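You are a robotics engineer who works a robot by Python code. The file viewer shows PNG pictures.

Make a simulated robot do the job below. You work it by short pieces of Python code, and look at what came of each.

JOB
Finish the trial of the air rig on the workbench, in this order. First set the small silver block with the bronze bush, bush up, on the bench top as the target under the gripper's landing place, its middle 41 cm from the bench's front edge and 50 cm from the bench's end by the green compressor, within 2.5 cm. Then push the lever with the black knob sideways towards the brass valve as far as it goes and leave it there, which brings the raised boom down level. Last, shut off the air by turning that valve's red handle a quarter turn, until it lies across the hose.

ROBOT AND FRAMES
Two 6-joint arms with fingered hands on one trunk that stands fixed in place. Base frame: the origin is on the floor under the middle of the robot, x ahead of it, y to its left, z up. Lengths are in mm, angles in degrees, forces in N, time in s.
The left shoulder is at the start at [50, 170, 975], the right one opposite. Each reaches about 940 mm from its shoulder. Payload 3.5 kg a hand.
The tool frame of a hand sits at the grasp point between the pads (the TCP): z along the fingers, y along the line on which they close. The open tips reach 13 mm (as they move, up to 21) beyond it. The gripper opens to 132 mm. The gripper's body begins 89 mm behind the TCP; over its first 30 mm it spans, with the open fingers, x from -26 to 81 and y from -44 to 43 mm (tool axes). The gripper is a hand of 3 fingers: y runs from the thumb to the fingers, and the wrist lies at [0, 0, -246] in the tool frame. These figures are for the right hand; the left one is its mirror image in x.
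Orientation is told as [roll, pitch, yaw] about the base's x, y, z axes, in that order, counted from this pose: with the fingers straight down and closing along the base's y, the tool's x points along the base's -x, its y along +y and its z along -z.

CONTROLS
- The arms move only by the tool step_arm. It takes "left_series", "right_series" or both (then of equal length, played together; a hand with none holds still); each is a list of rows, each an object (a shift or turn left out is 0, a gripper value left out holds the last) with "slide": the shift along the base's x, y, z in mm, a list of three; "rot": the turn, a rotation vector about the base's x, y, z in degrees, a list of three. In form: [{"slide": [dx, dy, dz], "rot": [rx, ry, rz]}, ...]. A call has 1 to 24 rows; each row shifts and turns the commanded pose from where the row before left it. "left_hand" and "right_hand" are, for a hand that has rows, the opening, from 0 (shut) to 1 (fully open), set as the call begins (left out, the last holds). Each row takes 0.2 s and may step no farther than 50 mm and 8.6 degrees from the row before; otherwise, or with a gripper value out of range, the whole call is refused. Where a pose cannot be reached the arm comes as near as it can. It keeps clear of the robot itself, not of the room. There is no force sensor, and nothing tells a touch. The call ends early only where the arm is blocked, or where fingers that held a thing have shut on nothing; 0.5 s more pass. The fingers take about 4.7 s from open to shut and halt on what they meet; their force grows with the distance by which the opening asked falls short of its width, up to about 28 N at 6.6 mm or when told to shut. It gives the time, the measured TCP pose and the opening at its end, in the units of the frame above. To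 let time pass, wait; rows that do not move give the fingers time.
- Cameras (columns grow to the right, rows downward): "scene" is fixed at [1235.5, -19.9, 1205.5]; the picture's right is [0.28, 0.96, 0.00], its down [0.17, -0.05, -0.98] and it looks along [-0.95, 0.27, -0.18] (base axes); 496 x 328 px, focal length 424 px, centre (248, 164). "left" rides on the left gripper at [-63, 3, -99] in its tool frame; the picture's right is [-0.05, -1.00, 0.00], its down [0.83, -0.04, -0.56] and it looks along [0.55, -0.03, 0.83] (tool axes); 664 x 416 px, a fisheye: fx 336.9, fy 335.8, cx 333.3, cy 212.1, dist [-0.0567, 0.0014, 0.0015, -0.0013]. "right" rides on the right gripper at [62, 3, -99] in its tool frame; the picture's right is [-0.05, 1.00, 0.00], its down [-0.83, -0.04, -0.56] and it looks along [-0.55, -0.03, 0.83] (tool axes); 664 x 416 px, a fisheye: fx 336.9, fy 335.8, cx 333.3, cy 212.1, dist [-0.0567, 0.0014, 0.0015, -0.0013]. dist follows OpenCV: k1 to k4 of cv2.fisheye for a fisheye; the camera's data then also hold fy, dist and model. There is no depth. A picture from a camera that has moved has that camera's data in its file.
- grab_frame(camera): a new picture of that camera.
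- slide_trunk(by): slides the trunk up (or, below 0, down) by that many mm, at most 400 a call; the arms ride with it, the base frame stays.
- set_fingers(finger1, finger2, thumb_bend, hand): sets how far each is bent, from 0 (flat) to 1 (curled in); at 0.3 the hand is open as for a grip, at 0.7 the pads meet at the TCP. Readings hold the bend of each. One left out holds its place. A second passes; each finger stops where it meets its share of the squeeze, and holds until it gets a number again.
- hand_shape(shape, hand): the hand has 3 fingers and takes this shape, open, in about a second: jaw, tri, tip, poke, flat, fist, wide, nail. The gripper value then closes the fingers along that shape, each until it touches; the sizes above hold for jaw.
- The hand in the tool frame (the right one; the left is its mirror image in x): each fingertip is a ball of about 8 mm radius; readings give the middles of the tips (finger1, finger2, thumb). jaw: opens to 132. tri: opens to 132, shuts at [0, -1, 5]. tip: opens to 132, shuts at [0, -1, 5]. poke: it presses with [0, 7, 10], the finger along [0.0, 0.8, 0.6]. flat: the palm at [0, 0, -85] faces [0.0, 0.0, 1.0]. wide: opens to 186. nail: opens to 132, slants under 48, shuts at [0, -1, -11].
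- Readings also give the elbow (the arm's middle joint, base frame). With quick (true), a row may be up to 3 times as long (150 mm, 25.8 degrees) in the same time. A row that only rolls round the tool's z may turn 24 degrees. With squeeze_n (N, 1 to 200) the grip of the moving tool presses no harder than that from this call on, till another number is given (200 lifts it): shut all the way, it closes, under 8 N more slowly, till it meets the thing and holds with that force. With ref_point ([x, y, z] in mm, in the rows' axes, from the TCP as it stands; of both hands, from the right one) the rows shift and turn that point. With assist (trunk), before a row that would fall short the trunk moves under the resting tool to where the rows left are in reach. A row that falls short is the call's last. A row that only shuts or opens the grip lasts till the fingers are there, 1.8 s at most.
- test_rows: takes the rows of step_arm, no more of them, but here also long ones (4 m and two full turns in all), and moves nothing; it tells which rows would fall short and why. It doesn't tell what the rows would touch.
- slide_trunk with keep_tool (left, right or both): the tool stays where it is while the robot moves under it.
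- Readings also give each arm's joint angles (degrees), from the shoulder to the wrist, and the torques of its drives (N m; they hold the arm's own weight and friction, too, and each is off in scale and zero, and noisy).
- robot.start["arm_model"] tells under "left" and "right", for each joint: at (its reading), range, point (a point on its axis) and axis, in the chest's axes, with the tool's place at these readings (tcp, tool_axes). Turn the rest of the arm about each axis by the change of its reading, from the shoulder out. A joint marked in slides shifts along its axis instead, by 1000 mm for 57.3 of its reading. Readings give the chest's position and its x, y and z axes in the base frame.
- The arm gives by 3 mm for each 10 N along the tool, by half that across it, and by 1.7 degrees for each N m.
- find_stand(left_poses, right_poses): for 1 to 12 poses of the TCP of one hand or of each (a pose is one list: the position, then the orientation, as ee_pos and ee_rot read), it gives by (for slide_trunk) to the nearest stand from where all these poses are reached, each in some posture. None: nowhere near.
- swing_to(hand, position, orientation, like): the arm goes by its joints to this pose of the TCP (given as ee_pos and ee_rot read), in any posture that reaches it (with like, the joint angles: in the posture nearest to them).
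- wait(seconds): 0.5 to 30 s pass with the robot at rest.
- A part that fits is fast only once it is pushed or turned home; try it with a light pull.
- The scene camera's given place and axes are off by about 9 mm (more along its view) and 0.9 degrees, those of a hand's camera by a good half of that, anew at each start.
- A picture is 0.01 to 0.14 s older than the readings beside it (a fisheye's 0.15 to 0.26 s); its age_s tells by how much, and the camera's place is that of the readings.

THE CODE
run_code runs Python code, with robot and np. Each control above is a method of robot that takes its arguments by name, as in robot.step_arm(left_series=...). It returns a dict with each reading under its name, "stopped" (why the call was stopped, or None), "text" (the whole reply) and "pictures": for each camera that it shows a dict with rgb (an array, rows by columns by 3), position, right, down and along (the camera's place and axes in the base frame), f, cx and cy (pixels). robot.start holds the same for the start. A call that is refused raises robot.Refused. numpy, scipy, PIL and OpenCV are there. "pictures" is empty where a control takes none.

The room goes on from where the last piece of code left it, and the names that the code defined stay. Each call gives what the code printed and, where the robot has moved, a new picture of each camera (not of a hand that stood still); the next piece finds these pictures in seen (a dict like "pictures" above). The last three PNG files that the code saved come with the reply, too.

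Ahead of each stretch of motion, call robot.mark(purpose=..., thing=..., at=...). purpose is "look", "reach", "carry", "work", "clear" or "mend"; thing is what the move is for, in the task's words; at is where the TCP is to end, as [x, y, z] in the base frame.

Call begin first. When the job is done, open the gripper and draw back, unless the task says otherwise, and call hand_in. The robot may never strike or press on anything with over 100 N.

Request:
begin()

```text
The code runs in /workdir/runs/start0.
time_s: 0.0
left_ee_pos: [428.9, 72.9, 507.2]
left_ee_rot: [-0.1, 0.1, 0.0]
left_grip_width: 131.9
left_shape: jaw
left_bend: [0.3, 0.3, 0.3]
left_fingertips: [[-12.2, 73.5, 4.6], [12.1, 72.9, 5.1], [0.1, -74.8, 3.5]]
left_joint angles: [-14.3, 60.5, 0.0, 1.7, 0.0, -60.5, 104.3]
left_joint torques: [0.4, 10.77, -0.42, -11.35, 0.06, 0.05, 0.11]
left_elbow: [345.0, 95.3, 802.2]
right_ee_pos: [439.9, -170.7, 894.3]
right_ee_rot: [0.1, 0.0, 0.0]
right_grip_width: 131.7
right_shape: jaw
right_bend: [0.3, 0.3, 0.3]
right_fingertips: [[12.7, 74.0, 5.0], [-12.3, 74.8, 4.9], [0.0, -75.1, 4.3]]
right_joint angles: [0.0, 112.9, 0.0, 0.2, 0.0, -112.9, -90.0]
right_joint torques: [0.43, 6.34, 0.51, 12.08, 0.0, -0.1, 0.05]
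right_elbow: [346.9, -169.0, 1101.9]
trunk travel left (down, up): [-460.0, 250.0]
chest position: [-0.2, -0.4, 974.5]
chest axes: [[1.0, 0.0, 0.0001], [0.0, 1.0, 0.0001], [-0.0001, -0.0001, 1.0]]
at 0 s; pictures: scene, right, left
```

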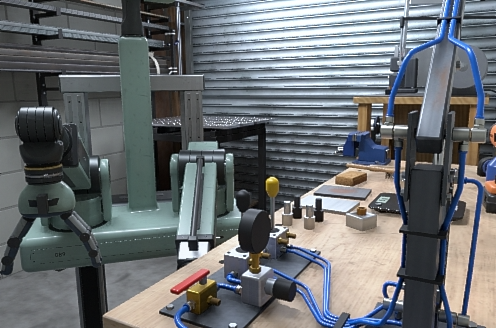

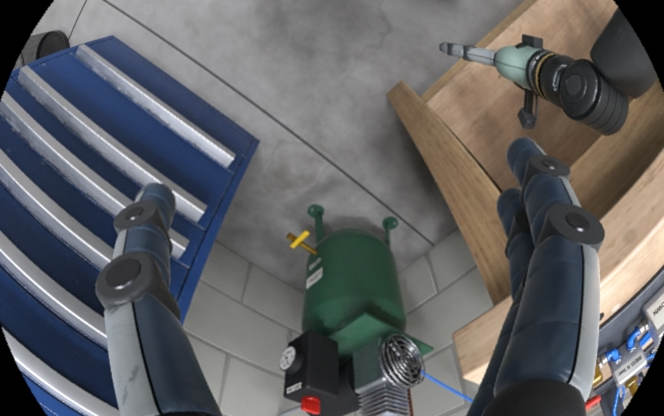

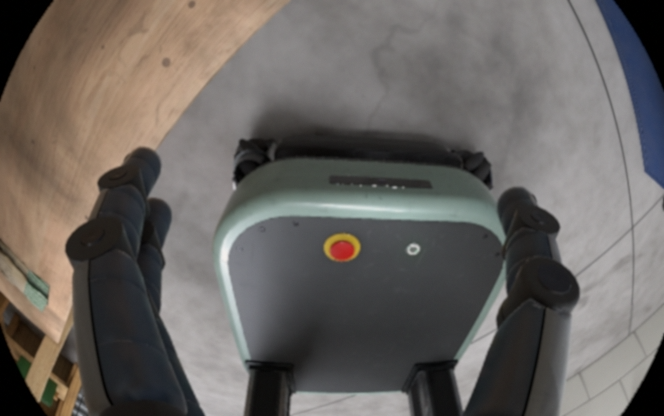

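```python
import json
from PIL import Image
s=robot.start
print(s.keys())
print(s['text'])
print(json.dumps(s['arm_model'],default=str))
for k,p in s['pictures'].items():
    print(k,{a:b for a,b in p.items() if a!='rgb'})
p=s['pictures']['scene']
Image.fromarray(p['rgb']).resize((496*3,328*3),Image.LANCZOS).save('scene.png')
p=s['pictures']['right']
Image.fromarray(p['rgb']).resize((664*2,416*2),Image.LANCZOS).save('right.png')
```

```text
dict_keys(['stopped', 'text', 'time_s', 'left_ee_pos', 'left_ee_rot', 'left_grip_width', 'left_shape', 'left_bend', 'left_fingertips', 'left_joint angles', 'left_joint torques', 'left_elbow', 'right_ee_pos', 'right_ee_rot', 'right_grip_width', 'right_shape', 'right_bend', 'right_fingertips', 'right_joint angles', 'right_joint torques', 'right_elbow', 'trunk travel left (down, up)', 'chest position', 'chest axes', 'pictures', 'arm_model'])
time_s: 0.0
left_ee_pos: [428.9, 72.9, 507.2]
left_ee_rot: [-0.1, 0.1, 0.0]
left_grip_width: 131.9
left_shape: jaw
left_bend: [0.3, 0.3, 0.3]
left_fingertips: [[-12.2, 73.5, 4.6], [12.1, 72.9, 5.1], [0.1, -74.8, 3.5]]
left_joint angles: [-14.3, 60.5, 0.0, 1.7, 0.0, -60.5, 104.3]
left_joint torques: [0.4, 10.77, -0.42, -11.35, 0.06, 0.05, 0.11]
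left_elbow: [345.0, 95.3, 802.2]
right_ee_pos: [439.9, -170.7, 894.3]
right_ee_rot: [0.1, 0.0, 0.0]
right_grip_width: 131.7
right_shape: jaw
right_bend: [0.3, 0.3, 0.3]
right_fingertips: [[12.7, 74.0, 5.0], [-12.3, 74.8, 4.9], [0.0, -75.1, 4.3]]
right_joint angles: [0.0, 112.9, 0.0, 0.2, 0.0, -112.9, -90.0]
right_joint torques: [0.43, 6.34, 0.51, 12.08, 0.0, -0.1, 0.05]
right_elbow: [346.9, -169.0, 1101.9]
trunk travel left (down, up): [-460.0, 250.0]
chest position: [-0.2, -0.4, 974.5]
chest axes: [[1.0, 0.0, 0.0001], [0.0, 1.0, 0.0001], [-0.0001, -0.0001, 1.0]]
{"left": {"at": [-14.32, 60.46, 0.01, 1.66, 0.0, -60.46, 104.32], "range": [[-107.0, 107.0], [38.0, 138.0], [0.0, 0.0], [0.0, 16.0], [-164.0, 164.0], [-115.0, 115.0], [-172.0, 172.0]], "point": [[50.1, 170.1, -129.3], [50.1, 170.1, 0.7], [303.0, 105.5, -147.2], [344.3, 95.0, -171.4], [344.3, 95.0, -171.4], [428.5, 73.4, -220.7], [428.5, 73.4, -285.7]], "axis": [[0.0001, 0.0001, 1.0], [-0.2474, -0.9689, 0.0001], [0.0, 0.0, 0.0], [0.8429, -0.2153, -0.493], [-0.8429, 0.2153, 0.493], [-0.2474, -0.9689, 0.0001], [0.0001, 0.0001, 1.0]], "slides": [false, false, false, true, false, false, false], "tcp": [428.5, 73.4, -467.0], "tool_axes": [[-1.0, 0.0001, 0.0001], [0.0001, 1.0, -0.0001], [-0.0001, -0.0001, -1.0]]}, "right": {"at": [0.0, 112.93, 0.0, 0.23, 0.0, -112.92, -90.0], "range": [[-107.0, 107.0], [38.0, 138.0], [0.0, 0.0], [0.0, 16.0], [-164.0, 164.0], [-115.0, 115.0], [-172.0, 172.0]], "point": [[50.1, -169.9, -129.3], [50.1, -169.9, 0.7], [326.4, -169.9, 117.6], [348.5, -169.9, 126.9], [348.5, -169.9, 126.9], [440.6, -169.9, 165.8], [440.6, -169.9, 100.8]], "axis": [[-0.0001, -0.0001, -1.0], [0.0, -1.0, 0.0001], [0.0, 0.0, 0.0], [0.921, 0.0, 0.3895], [0.921, 0.0, 0.3895], [-0.0001, -1.0, 0.0002], [0.0, -0.0002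, -1.0]], "slides": [false, false, false, true, false, false, false], "tcp": [440.6, -169.9, -80.5], "tool_axes": [[-1.0, 0.0001, 0.0], [0.0001, 1.0, -0.0002], [0.0, -0.0002, -1.0]]}}
scene {'position': array([1235.5,  -19.9, 1205.5]), 'right': array([0.276 , 0.9612, 0.    ]), 'down': array([ 0.1724, -0.0495, -0.9838]), 'along': array([-0.9456,  0.2715, -0.1794]), 'f': 423.9, 'cx': 248.0, 'cy': 164.0, 'age_s': 0.073}
right {'position': array([ 377.2, -166.9,  993.5]), 'right': array([5.410e-02, 9.985e-01, 2.000e-04]), 'down': array([ 0.8298, -0.045 ,  0.5562]), 'along': array([ 0.5555, -0.03  , -0.831 ]), 'f': 336.9, 'cx': 333.3, 'cy': 212.1, 'fy': 335.8, 'dist': array([-0.0567,  0.0014,  0.0015, -0.0013]), 'model': 'fisheye', 'age_s': 0.179}
left {'position': array([490.8,  78.7, 604.4]), 'right': array([ 5.080e-02, -9.988e-01, -5.000e-04]), 'down': array([-0.8303, -0.0425,  0.5556]), 'along': array([-0.555 , -0.0278, -0.8314]), 'f': 336.9, 'cx': 333.3, 'cy': 212.1, 'fy': 335.8, 'dist': array([-0.0567,  0.0014,  0.0015, -0.0013]), 'model': 'fisheye', 'age_s': 0.203}
at 0 s; pictures: scene.png, right.png
```

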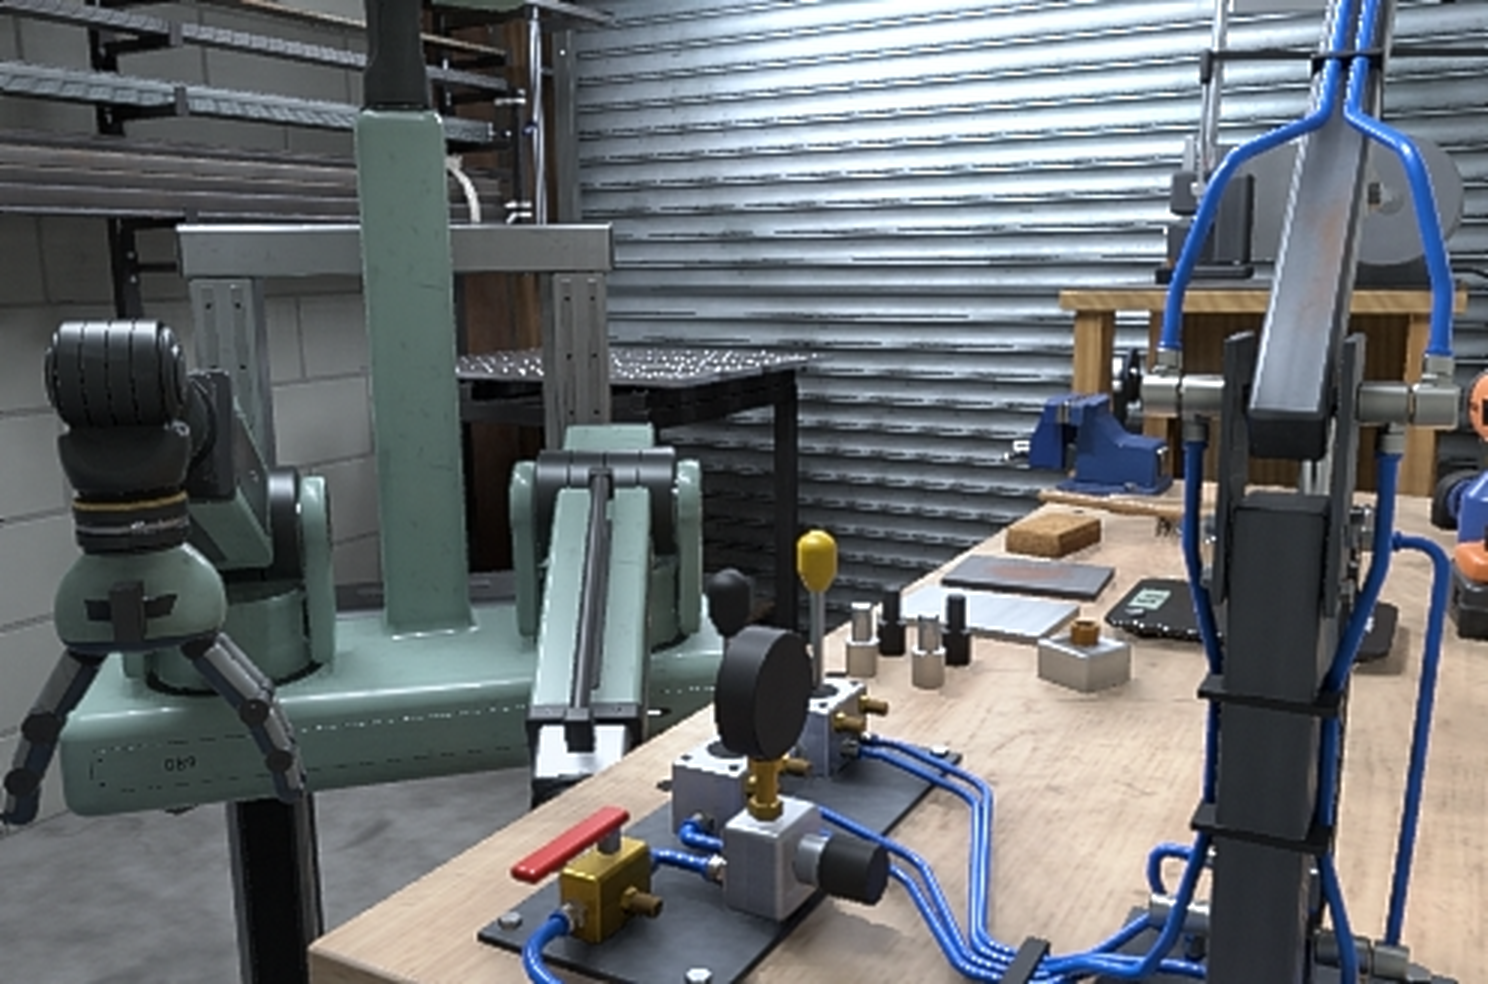

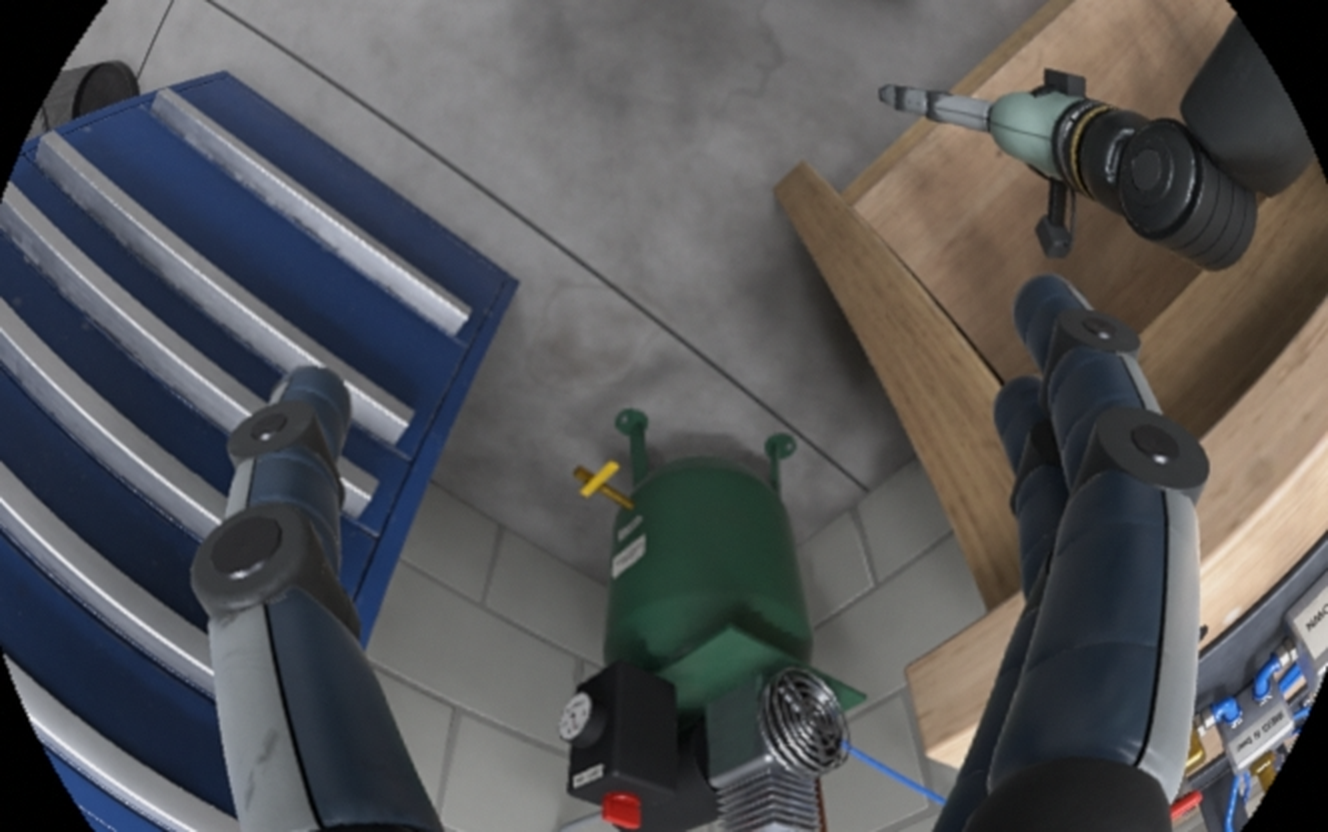

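```python
import cv2
from PIL import ImageDraw
from scipy.spatial.transform import Rotation as Rot
np.set_printoptions(precision=2,suppress=True)
def ray(p,u,v):
    if p.get('model')=='fisheye':
        x=(u-p['cx'])/p['f']; y=(v-p['cy'])/p['fy']
        td=np.hypot(x,y); th=td; k=p['dist']
        for _ in range(30):
            f=th*(1+k[0]*th**2+k[1]*th**4+k[2]*th**6+k[3]*th**8)-td
            df=1+3*k[0]*th**2+5*k[1]*th**4+7*k[2]*th**6+9*k[3]*th**8
            th-=f/df
        s_=np.sin(th)/max(td,1e-9)
        d=np.array([x*s_,y*s_,np.cos(th)])
    else:
        d=np.array([(u-p['cx'])/p['f'],(v-p['cy'])/p['f'],1.]); d/=np.linalg.norm(d)
    w=d[0]*p['right']+d[1]*p['down']+d[2]*p['along']
    return np.array(p['position'],float),w/np.linalg.norm(w)
def proj(p,X):
    q=np.array(X,float)-p['position']
    x,y,z=q@p['right'],q@p['down'],q@p['along']
    if p.get('model')=='fisheye':
        r=np.hypot(x,y); th=np.arctan2(r,z); k=p['dist']
        td=th*(1+k[0]*th**2+k[1]*th**4+k[2]*th**6+k[3]*th**8)
        return np.array([p['cx']+p['f']*td*x/r,p['cy']+p['fy']*td*y/r])
    return np.array([p['cx']+p['f']*x/z,p['cy']+p['f']*y/z])
def onz(p,u,v,z):
    o,d=ray(p,u,v); return o+d*(z-o[2])/d[2]
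def tri(*obs):
    A=np.zeros((3,3));b=np.zeros(3);rs=[]
    for p,u,v in obs:
        o,d=ray(p,u,v);M=np.eye(3)-np.outer(d,d);A+=M;b+=M@o;rs.append((o,M))
    X=np.linalg.solve(A,b)
    return X,[round(float(np.linalg.norm(M@(X-o))),1) for o,M in rs]
def crop(p,box,sc,name,grid=10,pts=None,gain=1.0):
    x0,y0,x1,y1=box
    a=p['rgb']
    if gain!=1.0: a=(255*(a/255.)**(1/gain)).astype(np.uint8)
    im=Image.fromarray(a).crop(box).resize(((x1-x0)*sc,(y1-y0)*sc),Image.BICUBIC)
    d=ImageDraw.Draw(im)
    if grid:
        for x in range((x0//grid+1)*grid,x1,grid):
            X=(x-x0+.5)*sc; d.line([X,0,X,8],fill='yellow'); d.text((X-8,10),str(x),fill='yellow')
        for y in range((y0//grid+1)*grid,y1,grid):
            Y=(y-y0+.5)*sc; d.line([0,Y,8,Y],fill='yellow'); d.text((10,Y-5),str(y),fill='yellow')
    for q in (pts if pts is not None else []):
        u,v=proj(p,q); X=(u-x0+.5)*sc;Y=(v-y0+.5)*sc
        d.ellipse([X-3,Y-3,X+3,Y+3],outline='magenta')
    im.save(name)
S0=s['pictures']['scene'];R0=s['pictures']['right'];L0=s['pictures']['left']
# average scene frames to cut the grain
fr=[robot.grab_frame(camera='scene')['pictures']['scene']['rgb'].astype(float) for _ in range(8)]
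S0=dict(S0); S0['rgb']=np.mean(fr,0).astype(np.uint8)
print(tri((S0,103,315),(R0,463,377)))
crop(S0,(90,165,340,328),6,'a.png')
crop(S0,(260,150,420,250),9,'b.png')
crop(R0,(430,230,664,416),6,'c.png')
```

```text
(array([627.56, -69.44, 875.1 ]), [3.1, 3.1])
at 0 s; pictures: a.png, b.png, c.png
```

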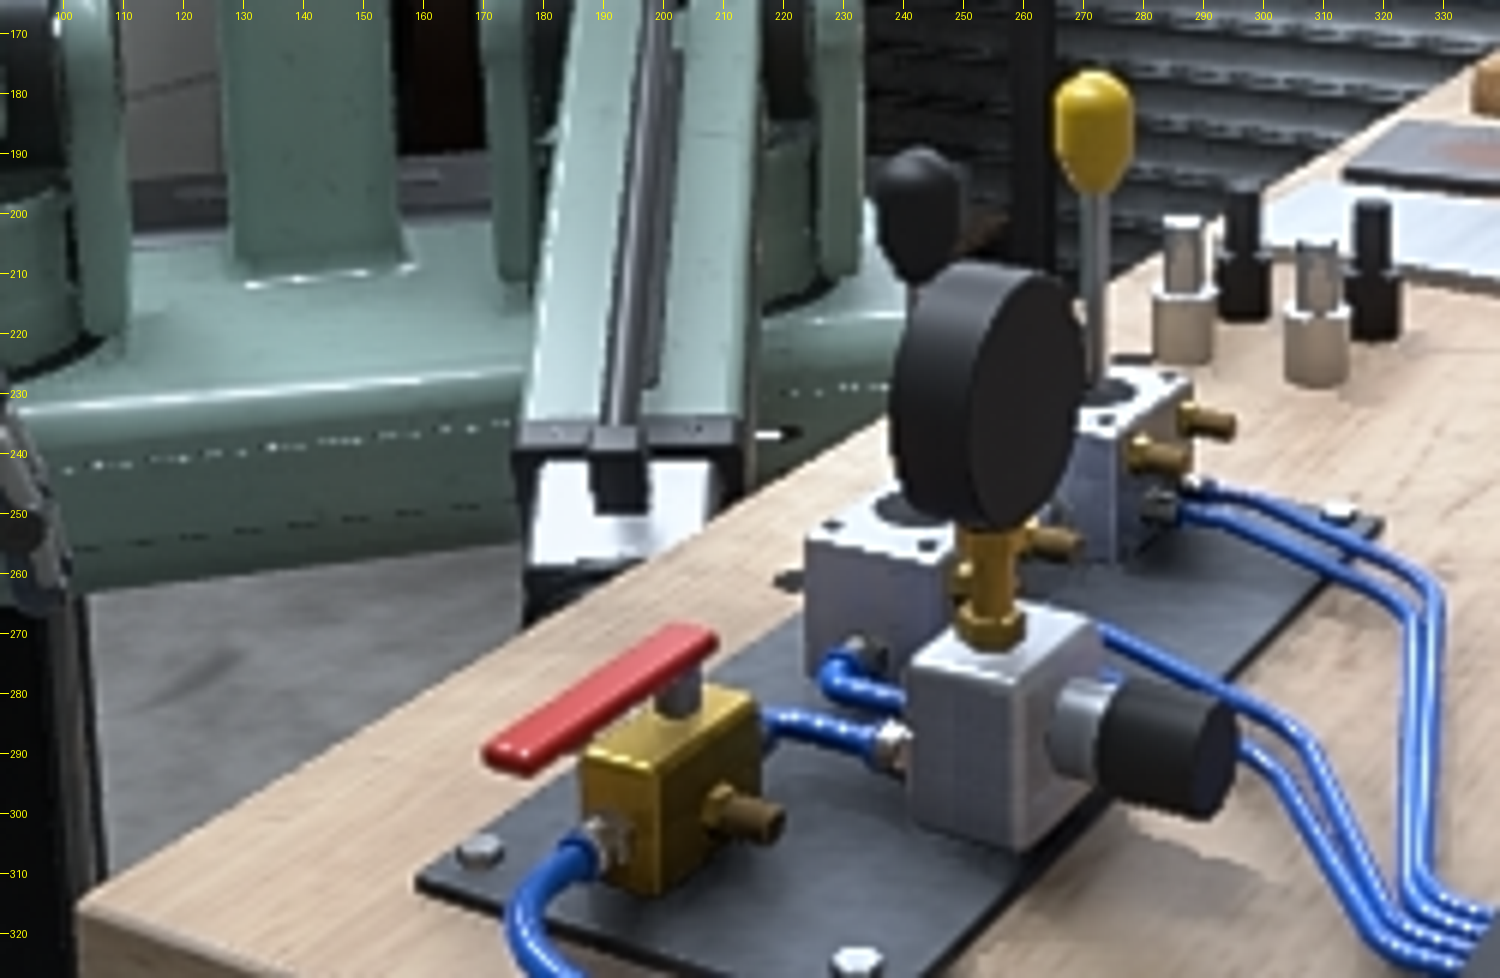

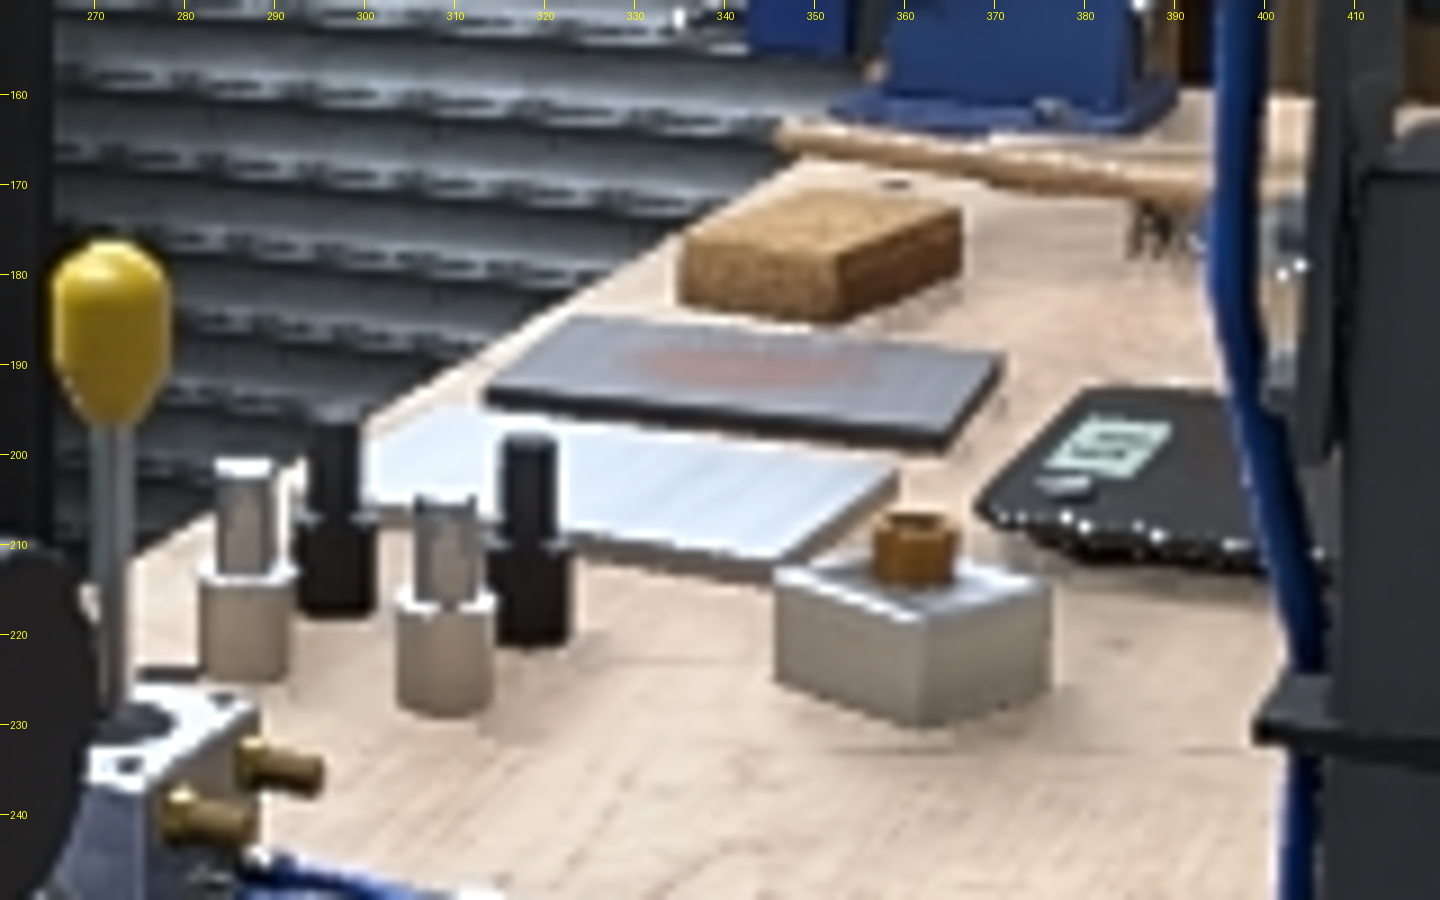

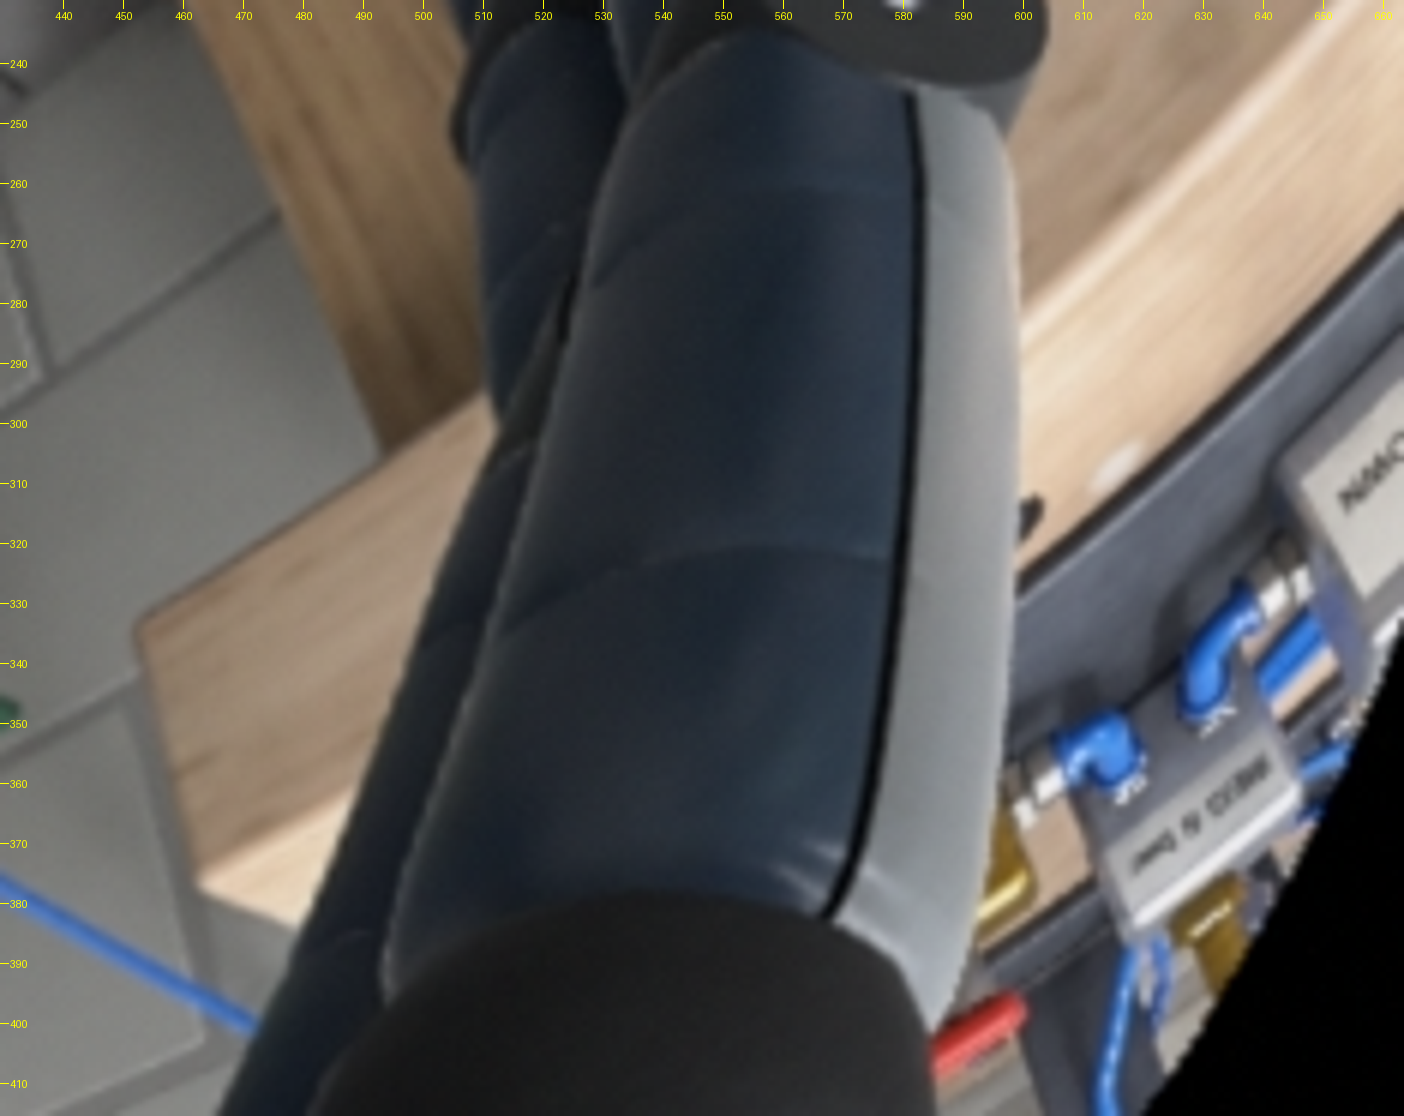

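```python
print(tri((S0,102.5,315.5),(R0,462.5,377)))
for zb in (870,875,880):
    print('zb',zb)
    E=[onz(S0,*q,zb) for q in [(102.5,315.5),(176,269),(236,235),(274.5,211.5),(312,188),(348,167.5)]]
    print(np.array(E))
    E2=[onz(R0,*q,zb) for q in [(462.5,377),(487,362),(600,282),(630,253),(650,232)]]
    print(np.array(E2))
    for EE in (E,E2):
        d=EE[-1]-EE[0]; print(np.degrees(np.arctan2(d[1],d[0])))
    print('end',onz(S0,130,327,zb),onz(R0,479,384,zb))
    print('block',[onz(S0,*q,zb) for q in [(345.7,225.3),(361.5,230.3),(376.3,226)]])
    print('plate',[onz(S0,*q,zb) for q in [(158.5,313),(320,253),(247,328)]])
    print('pins',[onz(S0,*q,zb) for q in [(286.5,224),(296.5,217),(309,228),(318.5,220)]])
print('valve bottom corner',onz(S0,199,314,881),'reg',onz(S0,259,306,881),'black valve',onz(S0,224,278,881),'yellow valve',onz(S0,275,258,881))
print('handle',tri((S0,206,271),(R0,600,397)))
crop(S0,(340,0,496,328),4,'a.png',grid=20)
crop(R0,(380,0,664,240),5,'b.png',grid=20,gain=1.4)
```

```text
(array([628.  , -69.93, 874.75]), [2.9, 2.9])
zb 870
[[ 617.13  -67.99  870.  ]
 [ 482.35   56.21  870.  ]
 [ 334.28  210.15  870.  ]
 [ 182.54  357.77  870.  ]
 [ -40.53  570.64  870.  ]
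 [-337.25  870.8   870.  ]]
[[636.96 -69.55 870.  ]
 [615.94 -52.65 870.  ]
 [535.45  29.32 870.  ]
 [509.86  53.58 870.  ]
 [491.63  72.5  870.  ]]
135.47175962006054
135.65140764237543
end [660.3  -28.98 870.  ] [660.84 -45.87 870.  ]
block [array([341.59, 486.87, 870.  ]), array([385.11, 504.71, 870.  ]), array([367.05, 556.25, 870.  ])]
plate [array([632.94,  12.78, 870.  ]), array([485.73, 348.99, 870.  ]), array([708.57, 129.92, 870.  ])]
pins [array([291.98, 350.5 , 870.  ]), array([245.36, 396.46, 870.  ]), array([335.34, 391.73, 870.  ]), array([284.5 , 440.81, 870.  ])]
zb 875
[[ 626.34  -67.27  875.  ]
 [ 493.57   55.07  875.  ]
 [ 347.71  206.72  875.  ]
 [ 198.23  352.14  875.  ]
 [ -21.51  561.84  875.  ]
 [-313.81  857.52  875.  ]]
[[626.44 -73.49 875.  ]
 [606.28 -57.28 875.  ]
 [529.05  21.37 875.  ]
 [504.49  44.66 875.  ]
 [487.    62.81 875.  ]]
135.47175962006054
135.6514076423754
end [668.88 -28.85 875.  ] [649.35 -50.77 875.  ]
block [array([354.91, 479.32, 875.  ]), array([397.79, 496.89, 875.  ]), array([379.99, 547.66, 875.  ])]
plate [array([641.92,  12.29, 875.  ]), array([496.9, 343.5, 875. ]), array([716.42, 127.69, 875.  ])]
pins [array([306.04, 344.98, 875.  ]), array([260.12, 390.25, 875.  ]), array([348.76, 385.59, 875.  ]), array([298.67, 433.94, 875.  ])]
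zb 880
[[ 635.56  -66.56  880.  ]
 [ 504.79   53.94  880.  ]
 [ 361.14  203.29  880.  ]
 [ 213.92  346.51  880.  ]
 [  -2.49  553.04  880.  ]
 [-290.37  844.25  880.  ]]
[[615.92 -77.43 880.  ]
 [596.61 -61.9  880.  ]
 [522.64  13.43 880.  ]
 [499.12  35.73 880.  ]
 [482.37  53.12 880.  ]]
135.47175962006054
135.6514076423754
end [677.45 -28.71 880.  ] [637.87 -55.67 880.  ]
block [array([368.23, 471.77, 880.  ]), array([410.46, 489.07, 880.  ]), array([392.93, 539.08, 880.  ])]
plate [array([650.9 ,  11.81, 880.  ]), array([508.08, 338.  , 880.  ]), array([724.27, 125.46, 880.  ])]
pins [array([320.1 , 339.46, 880.  ]), array([274.87, 384.05, 880.  ]), array([362.17, 379.46, 880.  ]), array([312.85, 427.08, 880.  ])]
valve bottom corner [671.73  67.99 881.  ] reg [673.99 158.53 881.  ] black valve [566.83 129.03 881.  ] yellow valve [509.22 242.72 881.  ]
handle (array([650.81,  82.25, 934.63]), [1.9, 1.9])
at 0 s; pictures: a.png, b.png
```

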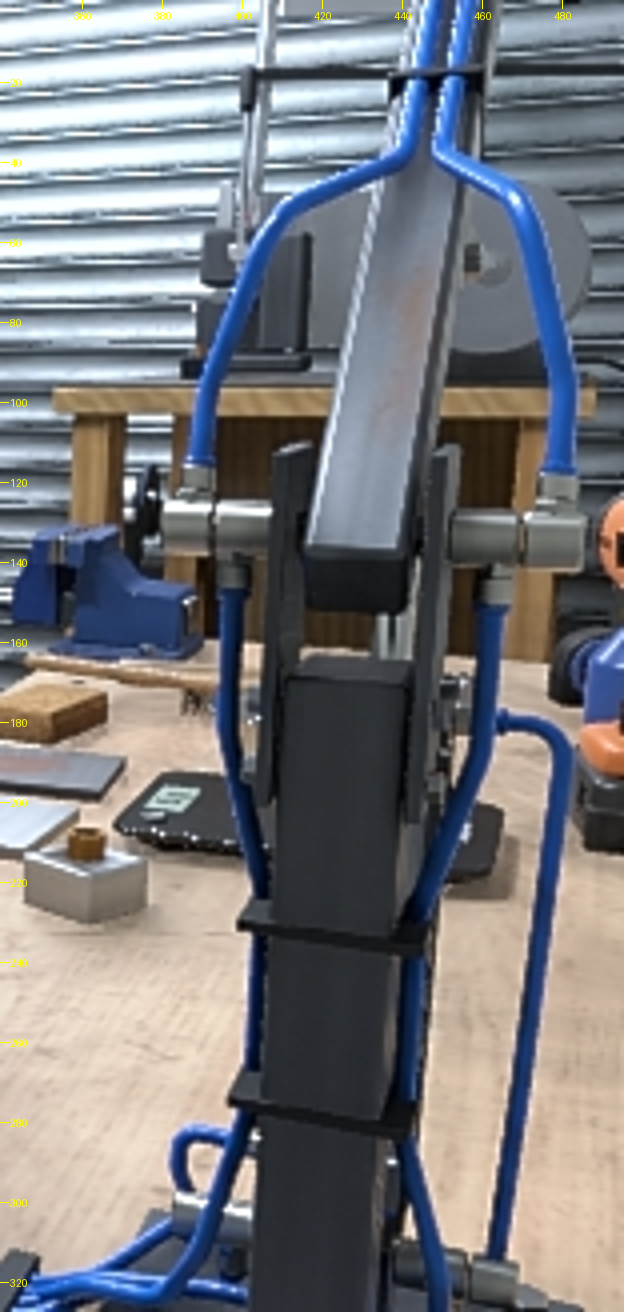

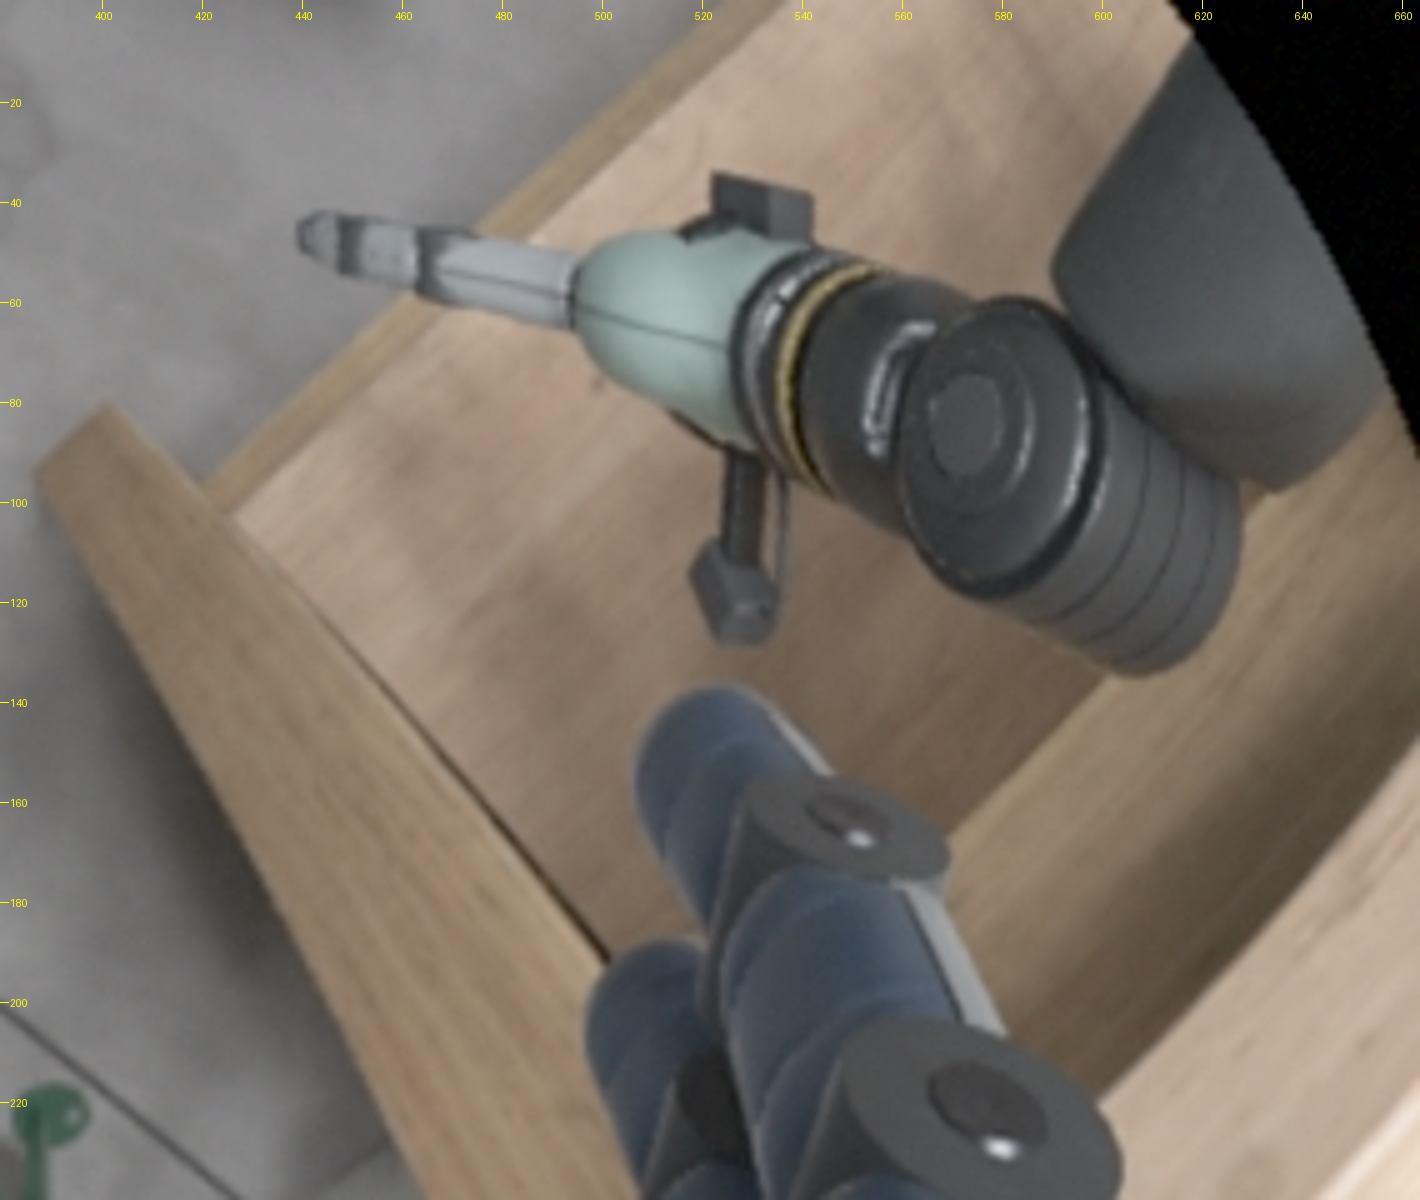

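```python
from scipy.interpolate import CubicSpline, PchipInterpolator
from scipy.spatial.transform import RotationSpline
C=np.array([627.,-71.,875.]); ang=np.radians(135.6)
A=np.array([np.cos(ang),np.sin(ang),0]); N=np.array([np.sin(ang),-np.cos(ang),0]); Z=np.array([0,0,1.])
def B(u,n,h): return C+u*A+n*N+h*Z
def toB(p): q=np.array(p)-C; return np.array([q@A,q@N,q[2]])
R00=np.diag([-1.,1,-1])
def E(r): return Rot.from_euler('xyz',r,degrees=True)
def Rt(r): return E(r).as_matrix()@R00
last=s
def plan(wps,start=None,hand='left',step=40,rstep=7,nmin=3,ease=True):
    p0,r0=start if start else (last[hand+'_ee_pos'],last[hand+'_ee_rot'])
    P=np.array([p0]+[w[0] for w in wps],float); Rr=np.array([r0]+[w[1] for w in wps],float)
    Rr=np.degrees(np.unwrap(np.radians(Rr),axis=0))
    d=[max(np.linalg.norm(P[i+1]-P[i])/step,np.degrees((E(Rr[i+1])*E(Rr[i]).inv()).magnitude())/rstep,1e-3) for i in range(len(P)-1)]
    t=np.r_[0,np.cumsum(d)]
    fp=PchipInterpolator(t,P); fr=PchipInterpolator(t,Rr)
    n=max(nmin,int(np.ceil(t[-1]))+(1 if ease else 0))
    while True:
        w=np.ones(n)
        if ease and n>=3: w[0]=w[-1]=.5
        tt=np.r_[0,np.cumsum(w)]/w.sum()*t[-1]
        PP=fp(tt); RR=fr(tt)
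        rows=[{'slide':(PP[i+1]-PP[i]).tolist(),'rot':(E(RR[i+1])*E(RR[i]).inv()).as_rotvec(degrees=True).tolist()} for i in range(n)]
        if max(np.linalg.norm(r['slide']) for r in rows)<49.5 and max(np.linalg.norm(r['rot']) for r in rows)<8.5: break
        n+=1
    return rows,PP,RR
def show(PP,RR,shz,hand='left'):
    sh=np.array([50,170 if hand=='left' else -170,shz])
    for p,r in zip(PP,RR):
        w=p-246*Rt(r)[:,2]
        print(p.round(),r.round(),'bench',toB(p).round(),'wrist',w.round(),'r',round(np.linalg.norm(w-sh)))
def rep(r,hand='left'):
    global last
    last=r
    print('stopped',r['stopped'],'t',r['time_s'])
    for k in ('ee_pos','ee_rot','grip_width','bend','fingertips','joint angles','joint torques'): print(' ',k,r.get(hand+'_'+k))
    print('  chest',r.get('chest position'))
rows,PP,RR=plan([([378,-12,507],[0,0,20])],step=35)
show(PP,RR,975)
print(robot.test_rows(left_series=rows,left_hand=0.68)['text'])
rows2,PP,RR=plan([([422,-2,850],[0,0,20]),([447,8,930],[0,0,20]),([485,48,1040],[0,-5,20]),([545,150,1100],[0,-15,20])],start=([378,-12,757],[0,0,20]))
show(PP,RR,1225)
```

```text
[429.  73. 507.] [-0.  0.  0.] bench [ 242.  -36. -368.] wrist [429.  73. 753.] r 450
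[420.  59. 507.] [-0.  0.  3.] bench [ 238.  -52. -368.] wrist [421.  59. 753.] r 446
[403.  30. 507.] [-0.  0. 10.] bench [ 231.  -84. -368.] wrist [404.  31. 753.] r 440
[386.   2. 507.] [-0.  0. 17.] bench [ 223. -116. -368.] wrist [387.   2. 753.] r 437
[378. -12. 507.] [ 0.  0. 20.] bench [ 219. -132. -368.] wrist [378. -12. 753.] r 436
every row is in reach
left fingertips at the last pose, as now bent (base frame): [[363.0, 62.0, 503.0], [341.0, 54.0, 503.0], [403.0, -82.0, 503.0]]
[378. -12. 757.] [ 0.  0. 20.] bench [ 219. -132. -118.] wrist [ 378.  -12. 1003.] r 436
[387. -10. 773.] [ 0.  0. 20.] bench [ 214. -125. -102.] wrist [ 387.  -10. 1019.] r 434
[404.  -7. 806.] [ 0.  0. 20.] bench [ 204. -111.  -69.] wrist [ 404.   -7. 1052.] r 431
[418.  -3. 840.] [ 0.  0. 20.] bench [197. -98. -35.] wrist [ 418.   -3. 1086.] r 430
[430.   1. 874.] [ 0.  0. 20.] bench [191. -86.  -1.] wrist [ 430.    1. 1120.] r 429
[441.   5. 910.] [ 0.  0. 20.] bench [186. -76.  35.] wrist [ 441.    5. 1156.] r 430
[452.  11. 945.] [ 0. -0. 20.] bench [183. -64.  70.] wrist [ 451.   11. 1191.] r 433
[462.  21. 981.] [ 0. -1. 20.] bench [182. -50. 106.] wrist [ 457.   19. 1227.] r 434
[ 474.   34. 1015.] [ 0. -3. 20.] bench [183. -33. 140.] wrist [ 461.   29. 1261.] r 436
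[ 486.   50. 1042.] [ 0. -5. 20.] bench [185. -12. 167.] wrist [ 465.   42. 1287.] r 439
[ 501.   71. 1063.] [ 0. -7. 20.] bench [189.  13. 188.] wrist [ 471.   60. 1307.] r 443
[ 517.   99. 1081.] [  0. -10.  20.] bench [197.  45. 206.] wrist [ 477.   84. 1323.] r 446
[ 535.  132. 1095.] [  0. -13.  20.] bench [207.  81. 220.] wrist [ 482.  113. 1335.] r 450
[ 545.  150. 1100.] [  0. -15.  20.] bench [213. 101. 225.] wrist [ 485.  128. 1338.] r 451
at 0 s; pictures: scene
```

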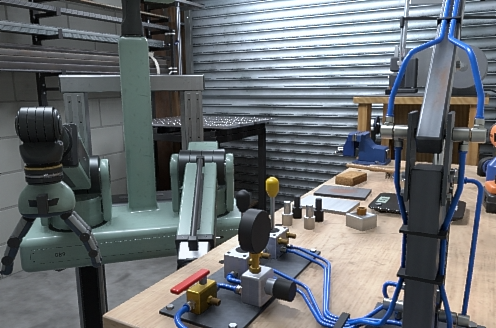

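```python
robot.mark(purpose='reach',thing='small silver block with the bronze bush',at=[367,513,892])
r=robot.step_arm(left_series=rows,left_hand=0.68); rep(r)
if r['stopped'] is None:
    r=robot.slide_trunk(by=245); rep(r); print(r['right_ee_pos'])
    rows2,PP,RR=plan([([420,-2,845],[0,0,20]),([445,8,925],[0,0,20]),([485,48,1040],[0,-5,20]),([545,150,1100],[0,-15,20])])
    print(robot.test_rows(left_series=rows2)['text'])
```

```text
stopped None t 2.4
  ee_pos [377.0, -11.5, 507.1]
  ee_rot [0.0, -0.1, 20.0]
  grip_width 89.1
  bend [0.43, 0.43, 0.44]
  fingertips [[-11.9, 51.5, 5.4], [12.2, 51.6, 6.2], [0.1, -53.6, 5.3]]
  joint angles [-29.0, 59.3, 0.0, 0.8, -0.1, -59.3, 139.1]
  joint torques [0.21, 10.92, -0.42, -11.82, 0.03, 0.04, 0.16]
  chest [-0.3, -0.5, 974.5]
stopped None t 6.1
  ee_pos [376.8, -11.1, 750.9]
  ee_rot [0.0, -0.1, 20.0]
  grip_width 89.1
  bend [0.43, 0.43, 0.44]
  fingertips [[-11.9, 51.5, 5.4], [12.2, 51.6, 6.2], [0.1, -53.6, 5.3]]
  joint angles [-29.1, 59.4, 0.0, 0.8, -0.1, -59.4, 139.1]
  joint torques [0.19, 10.68, -0.54, -11.81, 0.04, -0.04, 0.16]
  chest [0.7, 0.7, 1218.9]
[439.9, -170.1, 1137.6]
every row is in reach
left fingertips at the last pose, as now bent (base frame): [[540.0, 203.0, 1098.0], [518.0, 195.0, 1092.0], [564.0, 100.0, 1096.0]]
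at 6 s; pictures: scene, right, left
```

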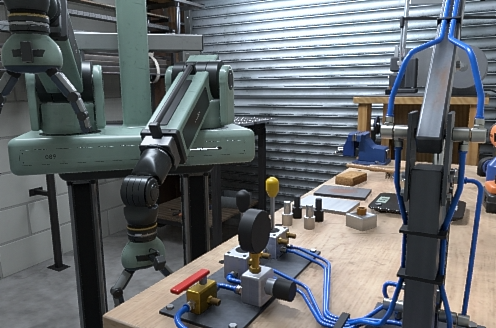

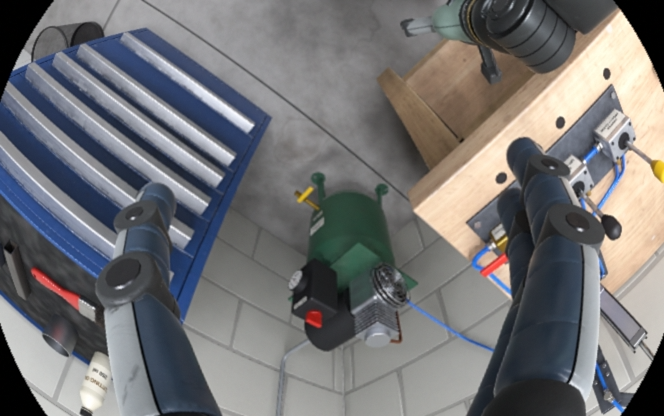

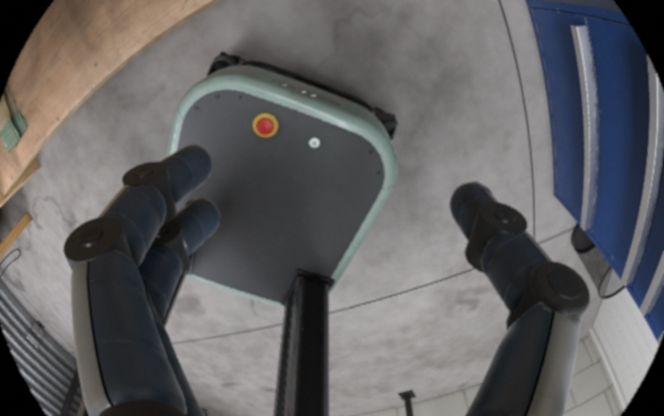

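```python
def grab(cam,n=5):
    ps=[robot.grab_frame(camera=cam)['pictures'][cam] for _ in range(n)]
    p=dict(ps[-1]); p['rgb']=np.mean([q['rgb'].astype(float) for q in ps],0).astype(np.uint8); return p
R1=grab('right');S1=grab('scene')
crop(R1,(390,30,664,330),4,'a.png',grid=20)
X=tri((S0,102.5,315.5),(R0,462.5,377),(R1,412,209));print('corner',X)
X=tri((S0,242.5,199),(R1,612,228));print('black',X,toB(X[0]))
X=tri((S0,271.7,186),(R1,660,171));print('yellow',X,toB(X[0]))
X=tri((S0,174,290),(R1,483,273));print('handle tip',X,toB(X[0]))
```

```text
corner (array([624.1 , -71.84, 873.8 ]), [4.4, 2.9, 3.1])
black (array([ 568.64,  159.38, 1015.98]), [4.4, 4.4]) [202.89 123.77 140.98]
yellow (array([ 490.26,  238.31, 1014.02]), [5.8, 5.8]) [314.11 125.32 139.02]
handle tip (array([694.9 ,  28.45, 933.38]), [3.0, 3.0]) [ 21.07 118.56  58.38]
at 6 s; pictures: a.png
```

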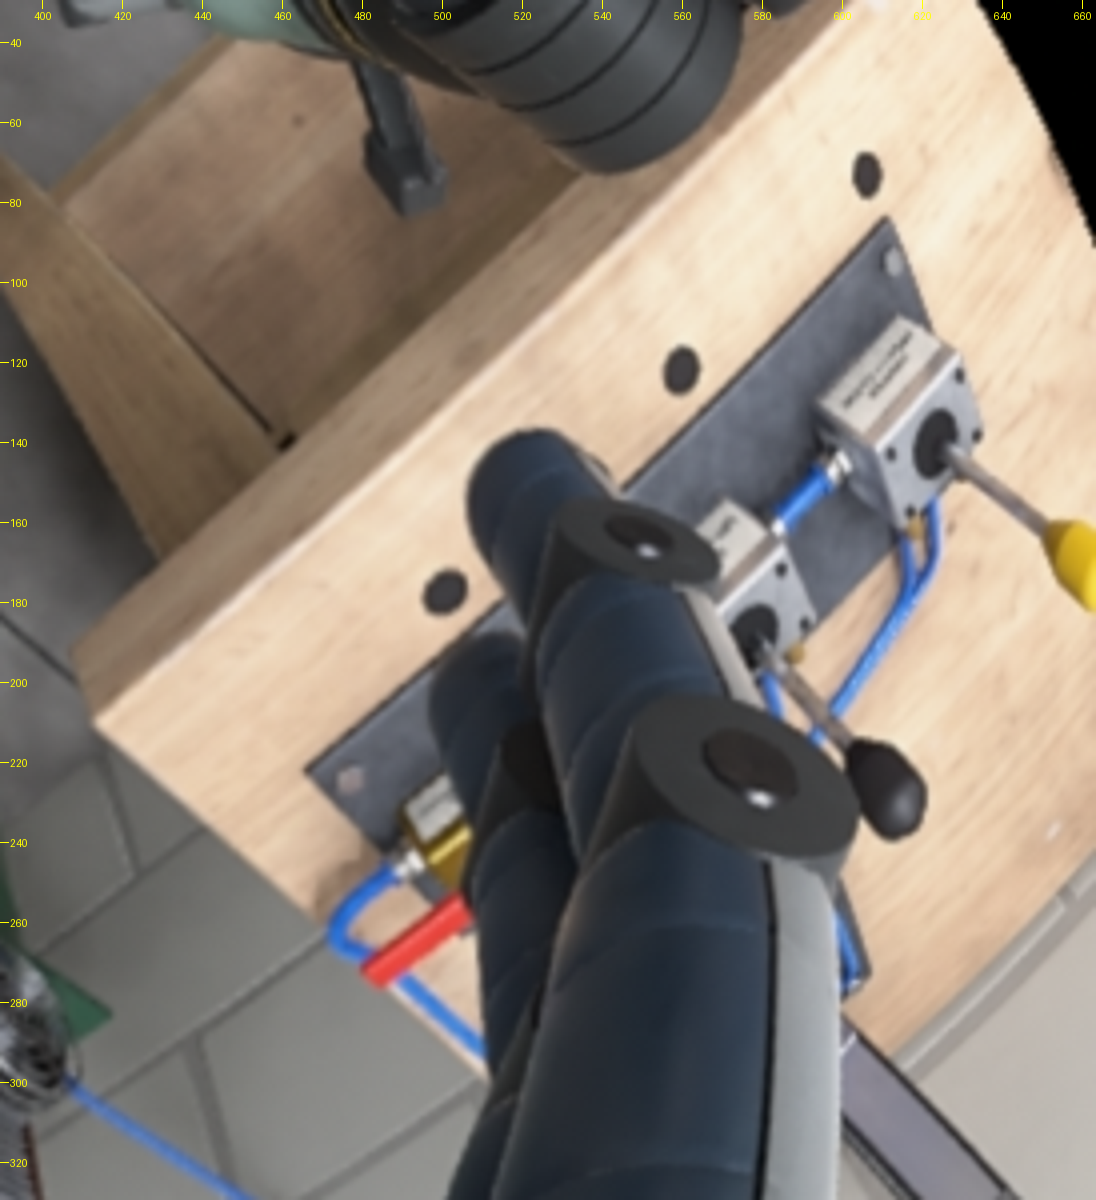

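```python
robot.mark(purpose='reach',thing='small silver block with the bronze bush',at=[367,513,892])
r=robot.step_arm(left_series=rows2); rep(r); print(r['right_ee_pos'])
L2=grab('left');S2=grab('scene');R2=grab('right')
crop(L2,(0,0,664,416),2,'a.png',grid=40)
```

```text
stopped None t 9.3
  ee_pos [544.7, 150.4, 1101.7]
  ee_rot [0.1, -14.9, 19.9]
  grip_width 89.1
  bend [0.43, 0.43, 0.44]
  fingertips [[-11.9, 51.5, 5.4], [12.2, 51.6, 6.2], [0.1, -53.6, 5.3]]
  joint angles [-5.5, 105.5, 0.0, 1.9, -6.4, -92.0, 114.4]
  joint torques [0.46, 12.66, -0.39, 7.14, -0.19, 0.36, 0.13]
  chest [0.8, 0.8, 1219.0]
[440.0, -170.0, 1138.1]
at 9 s; pictures: scene, left, a.png
```

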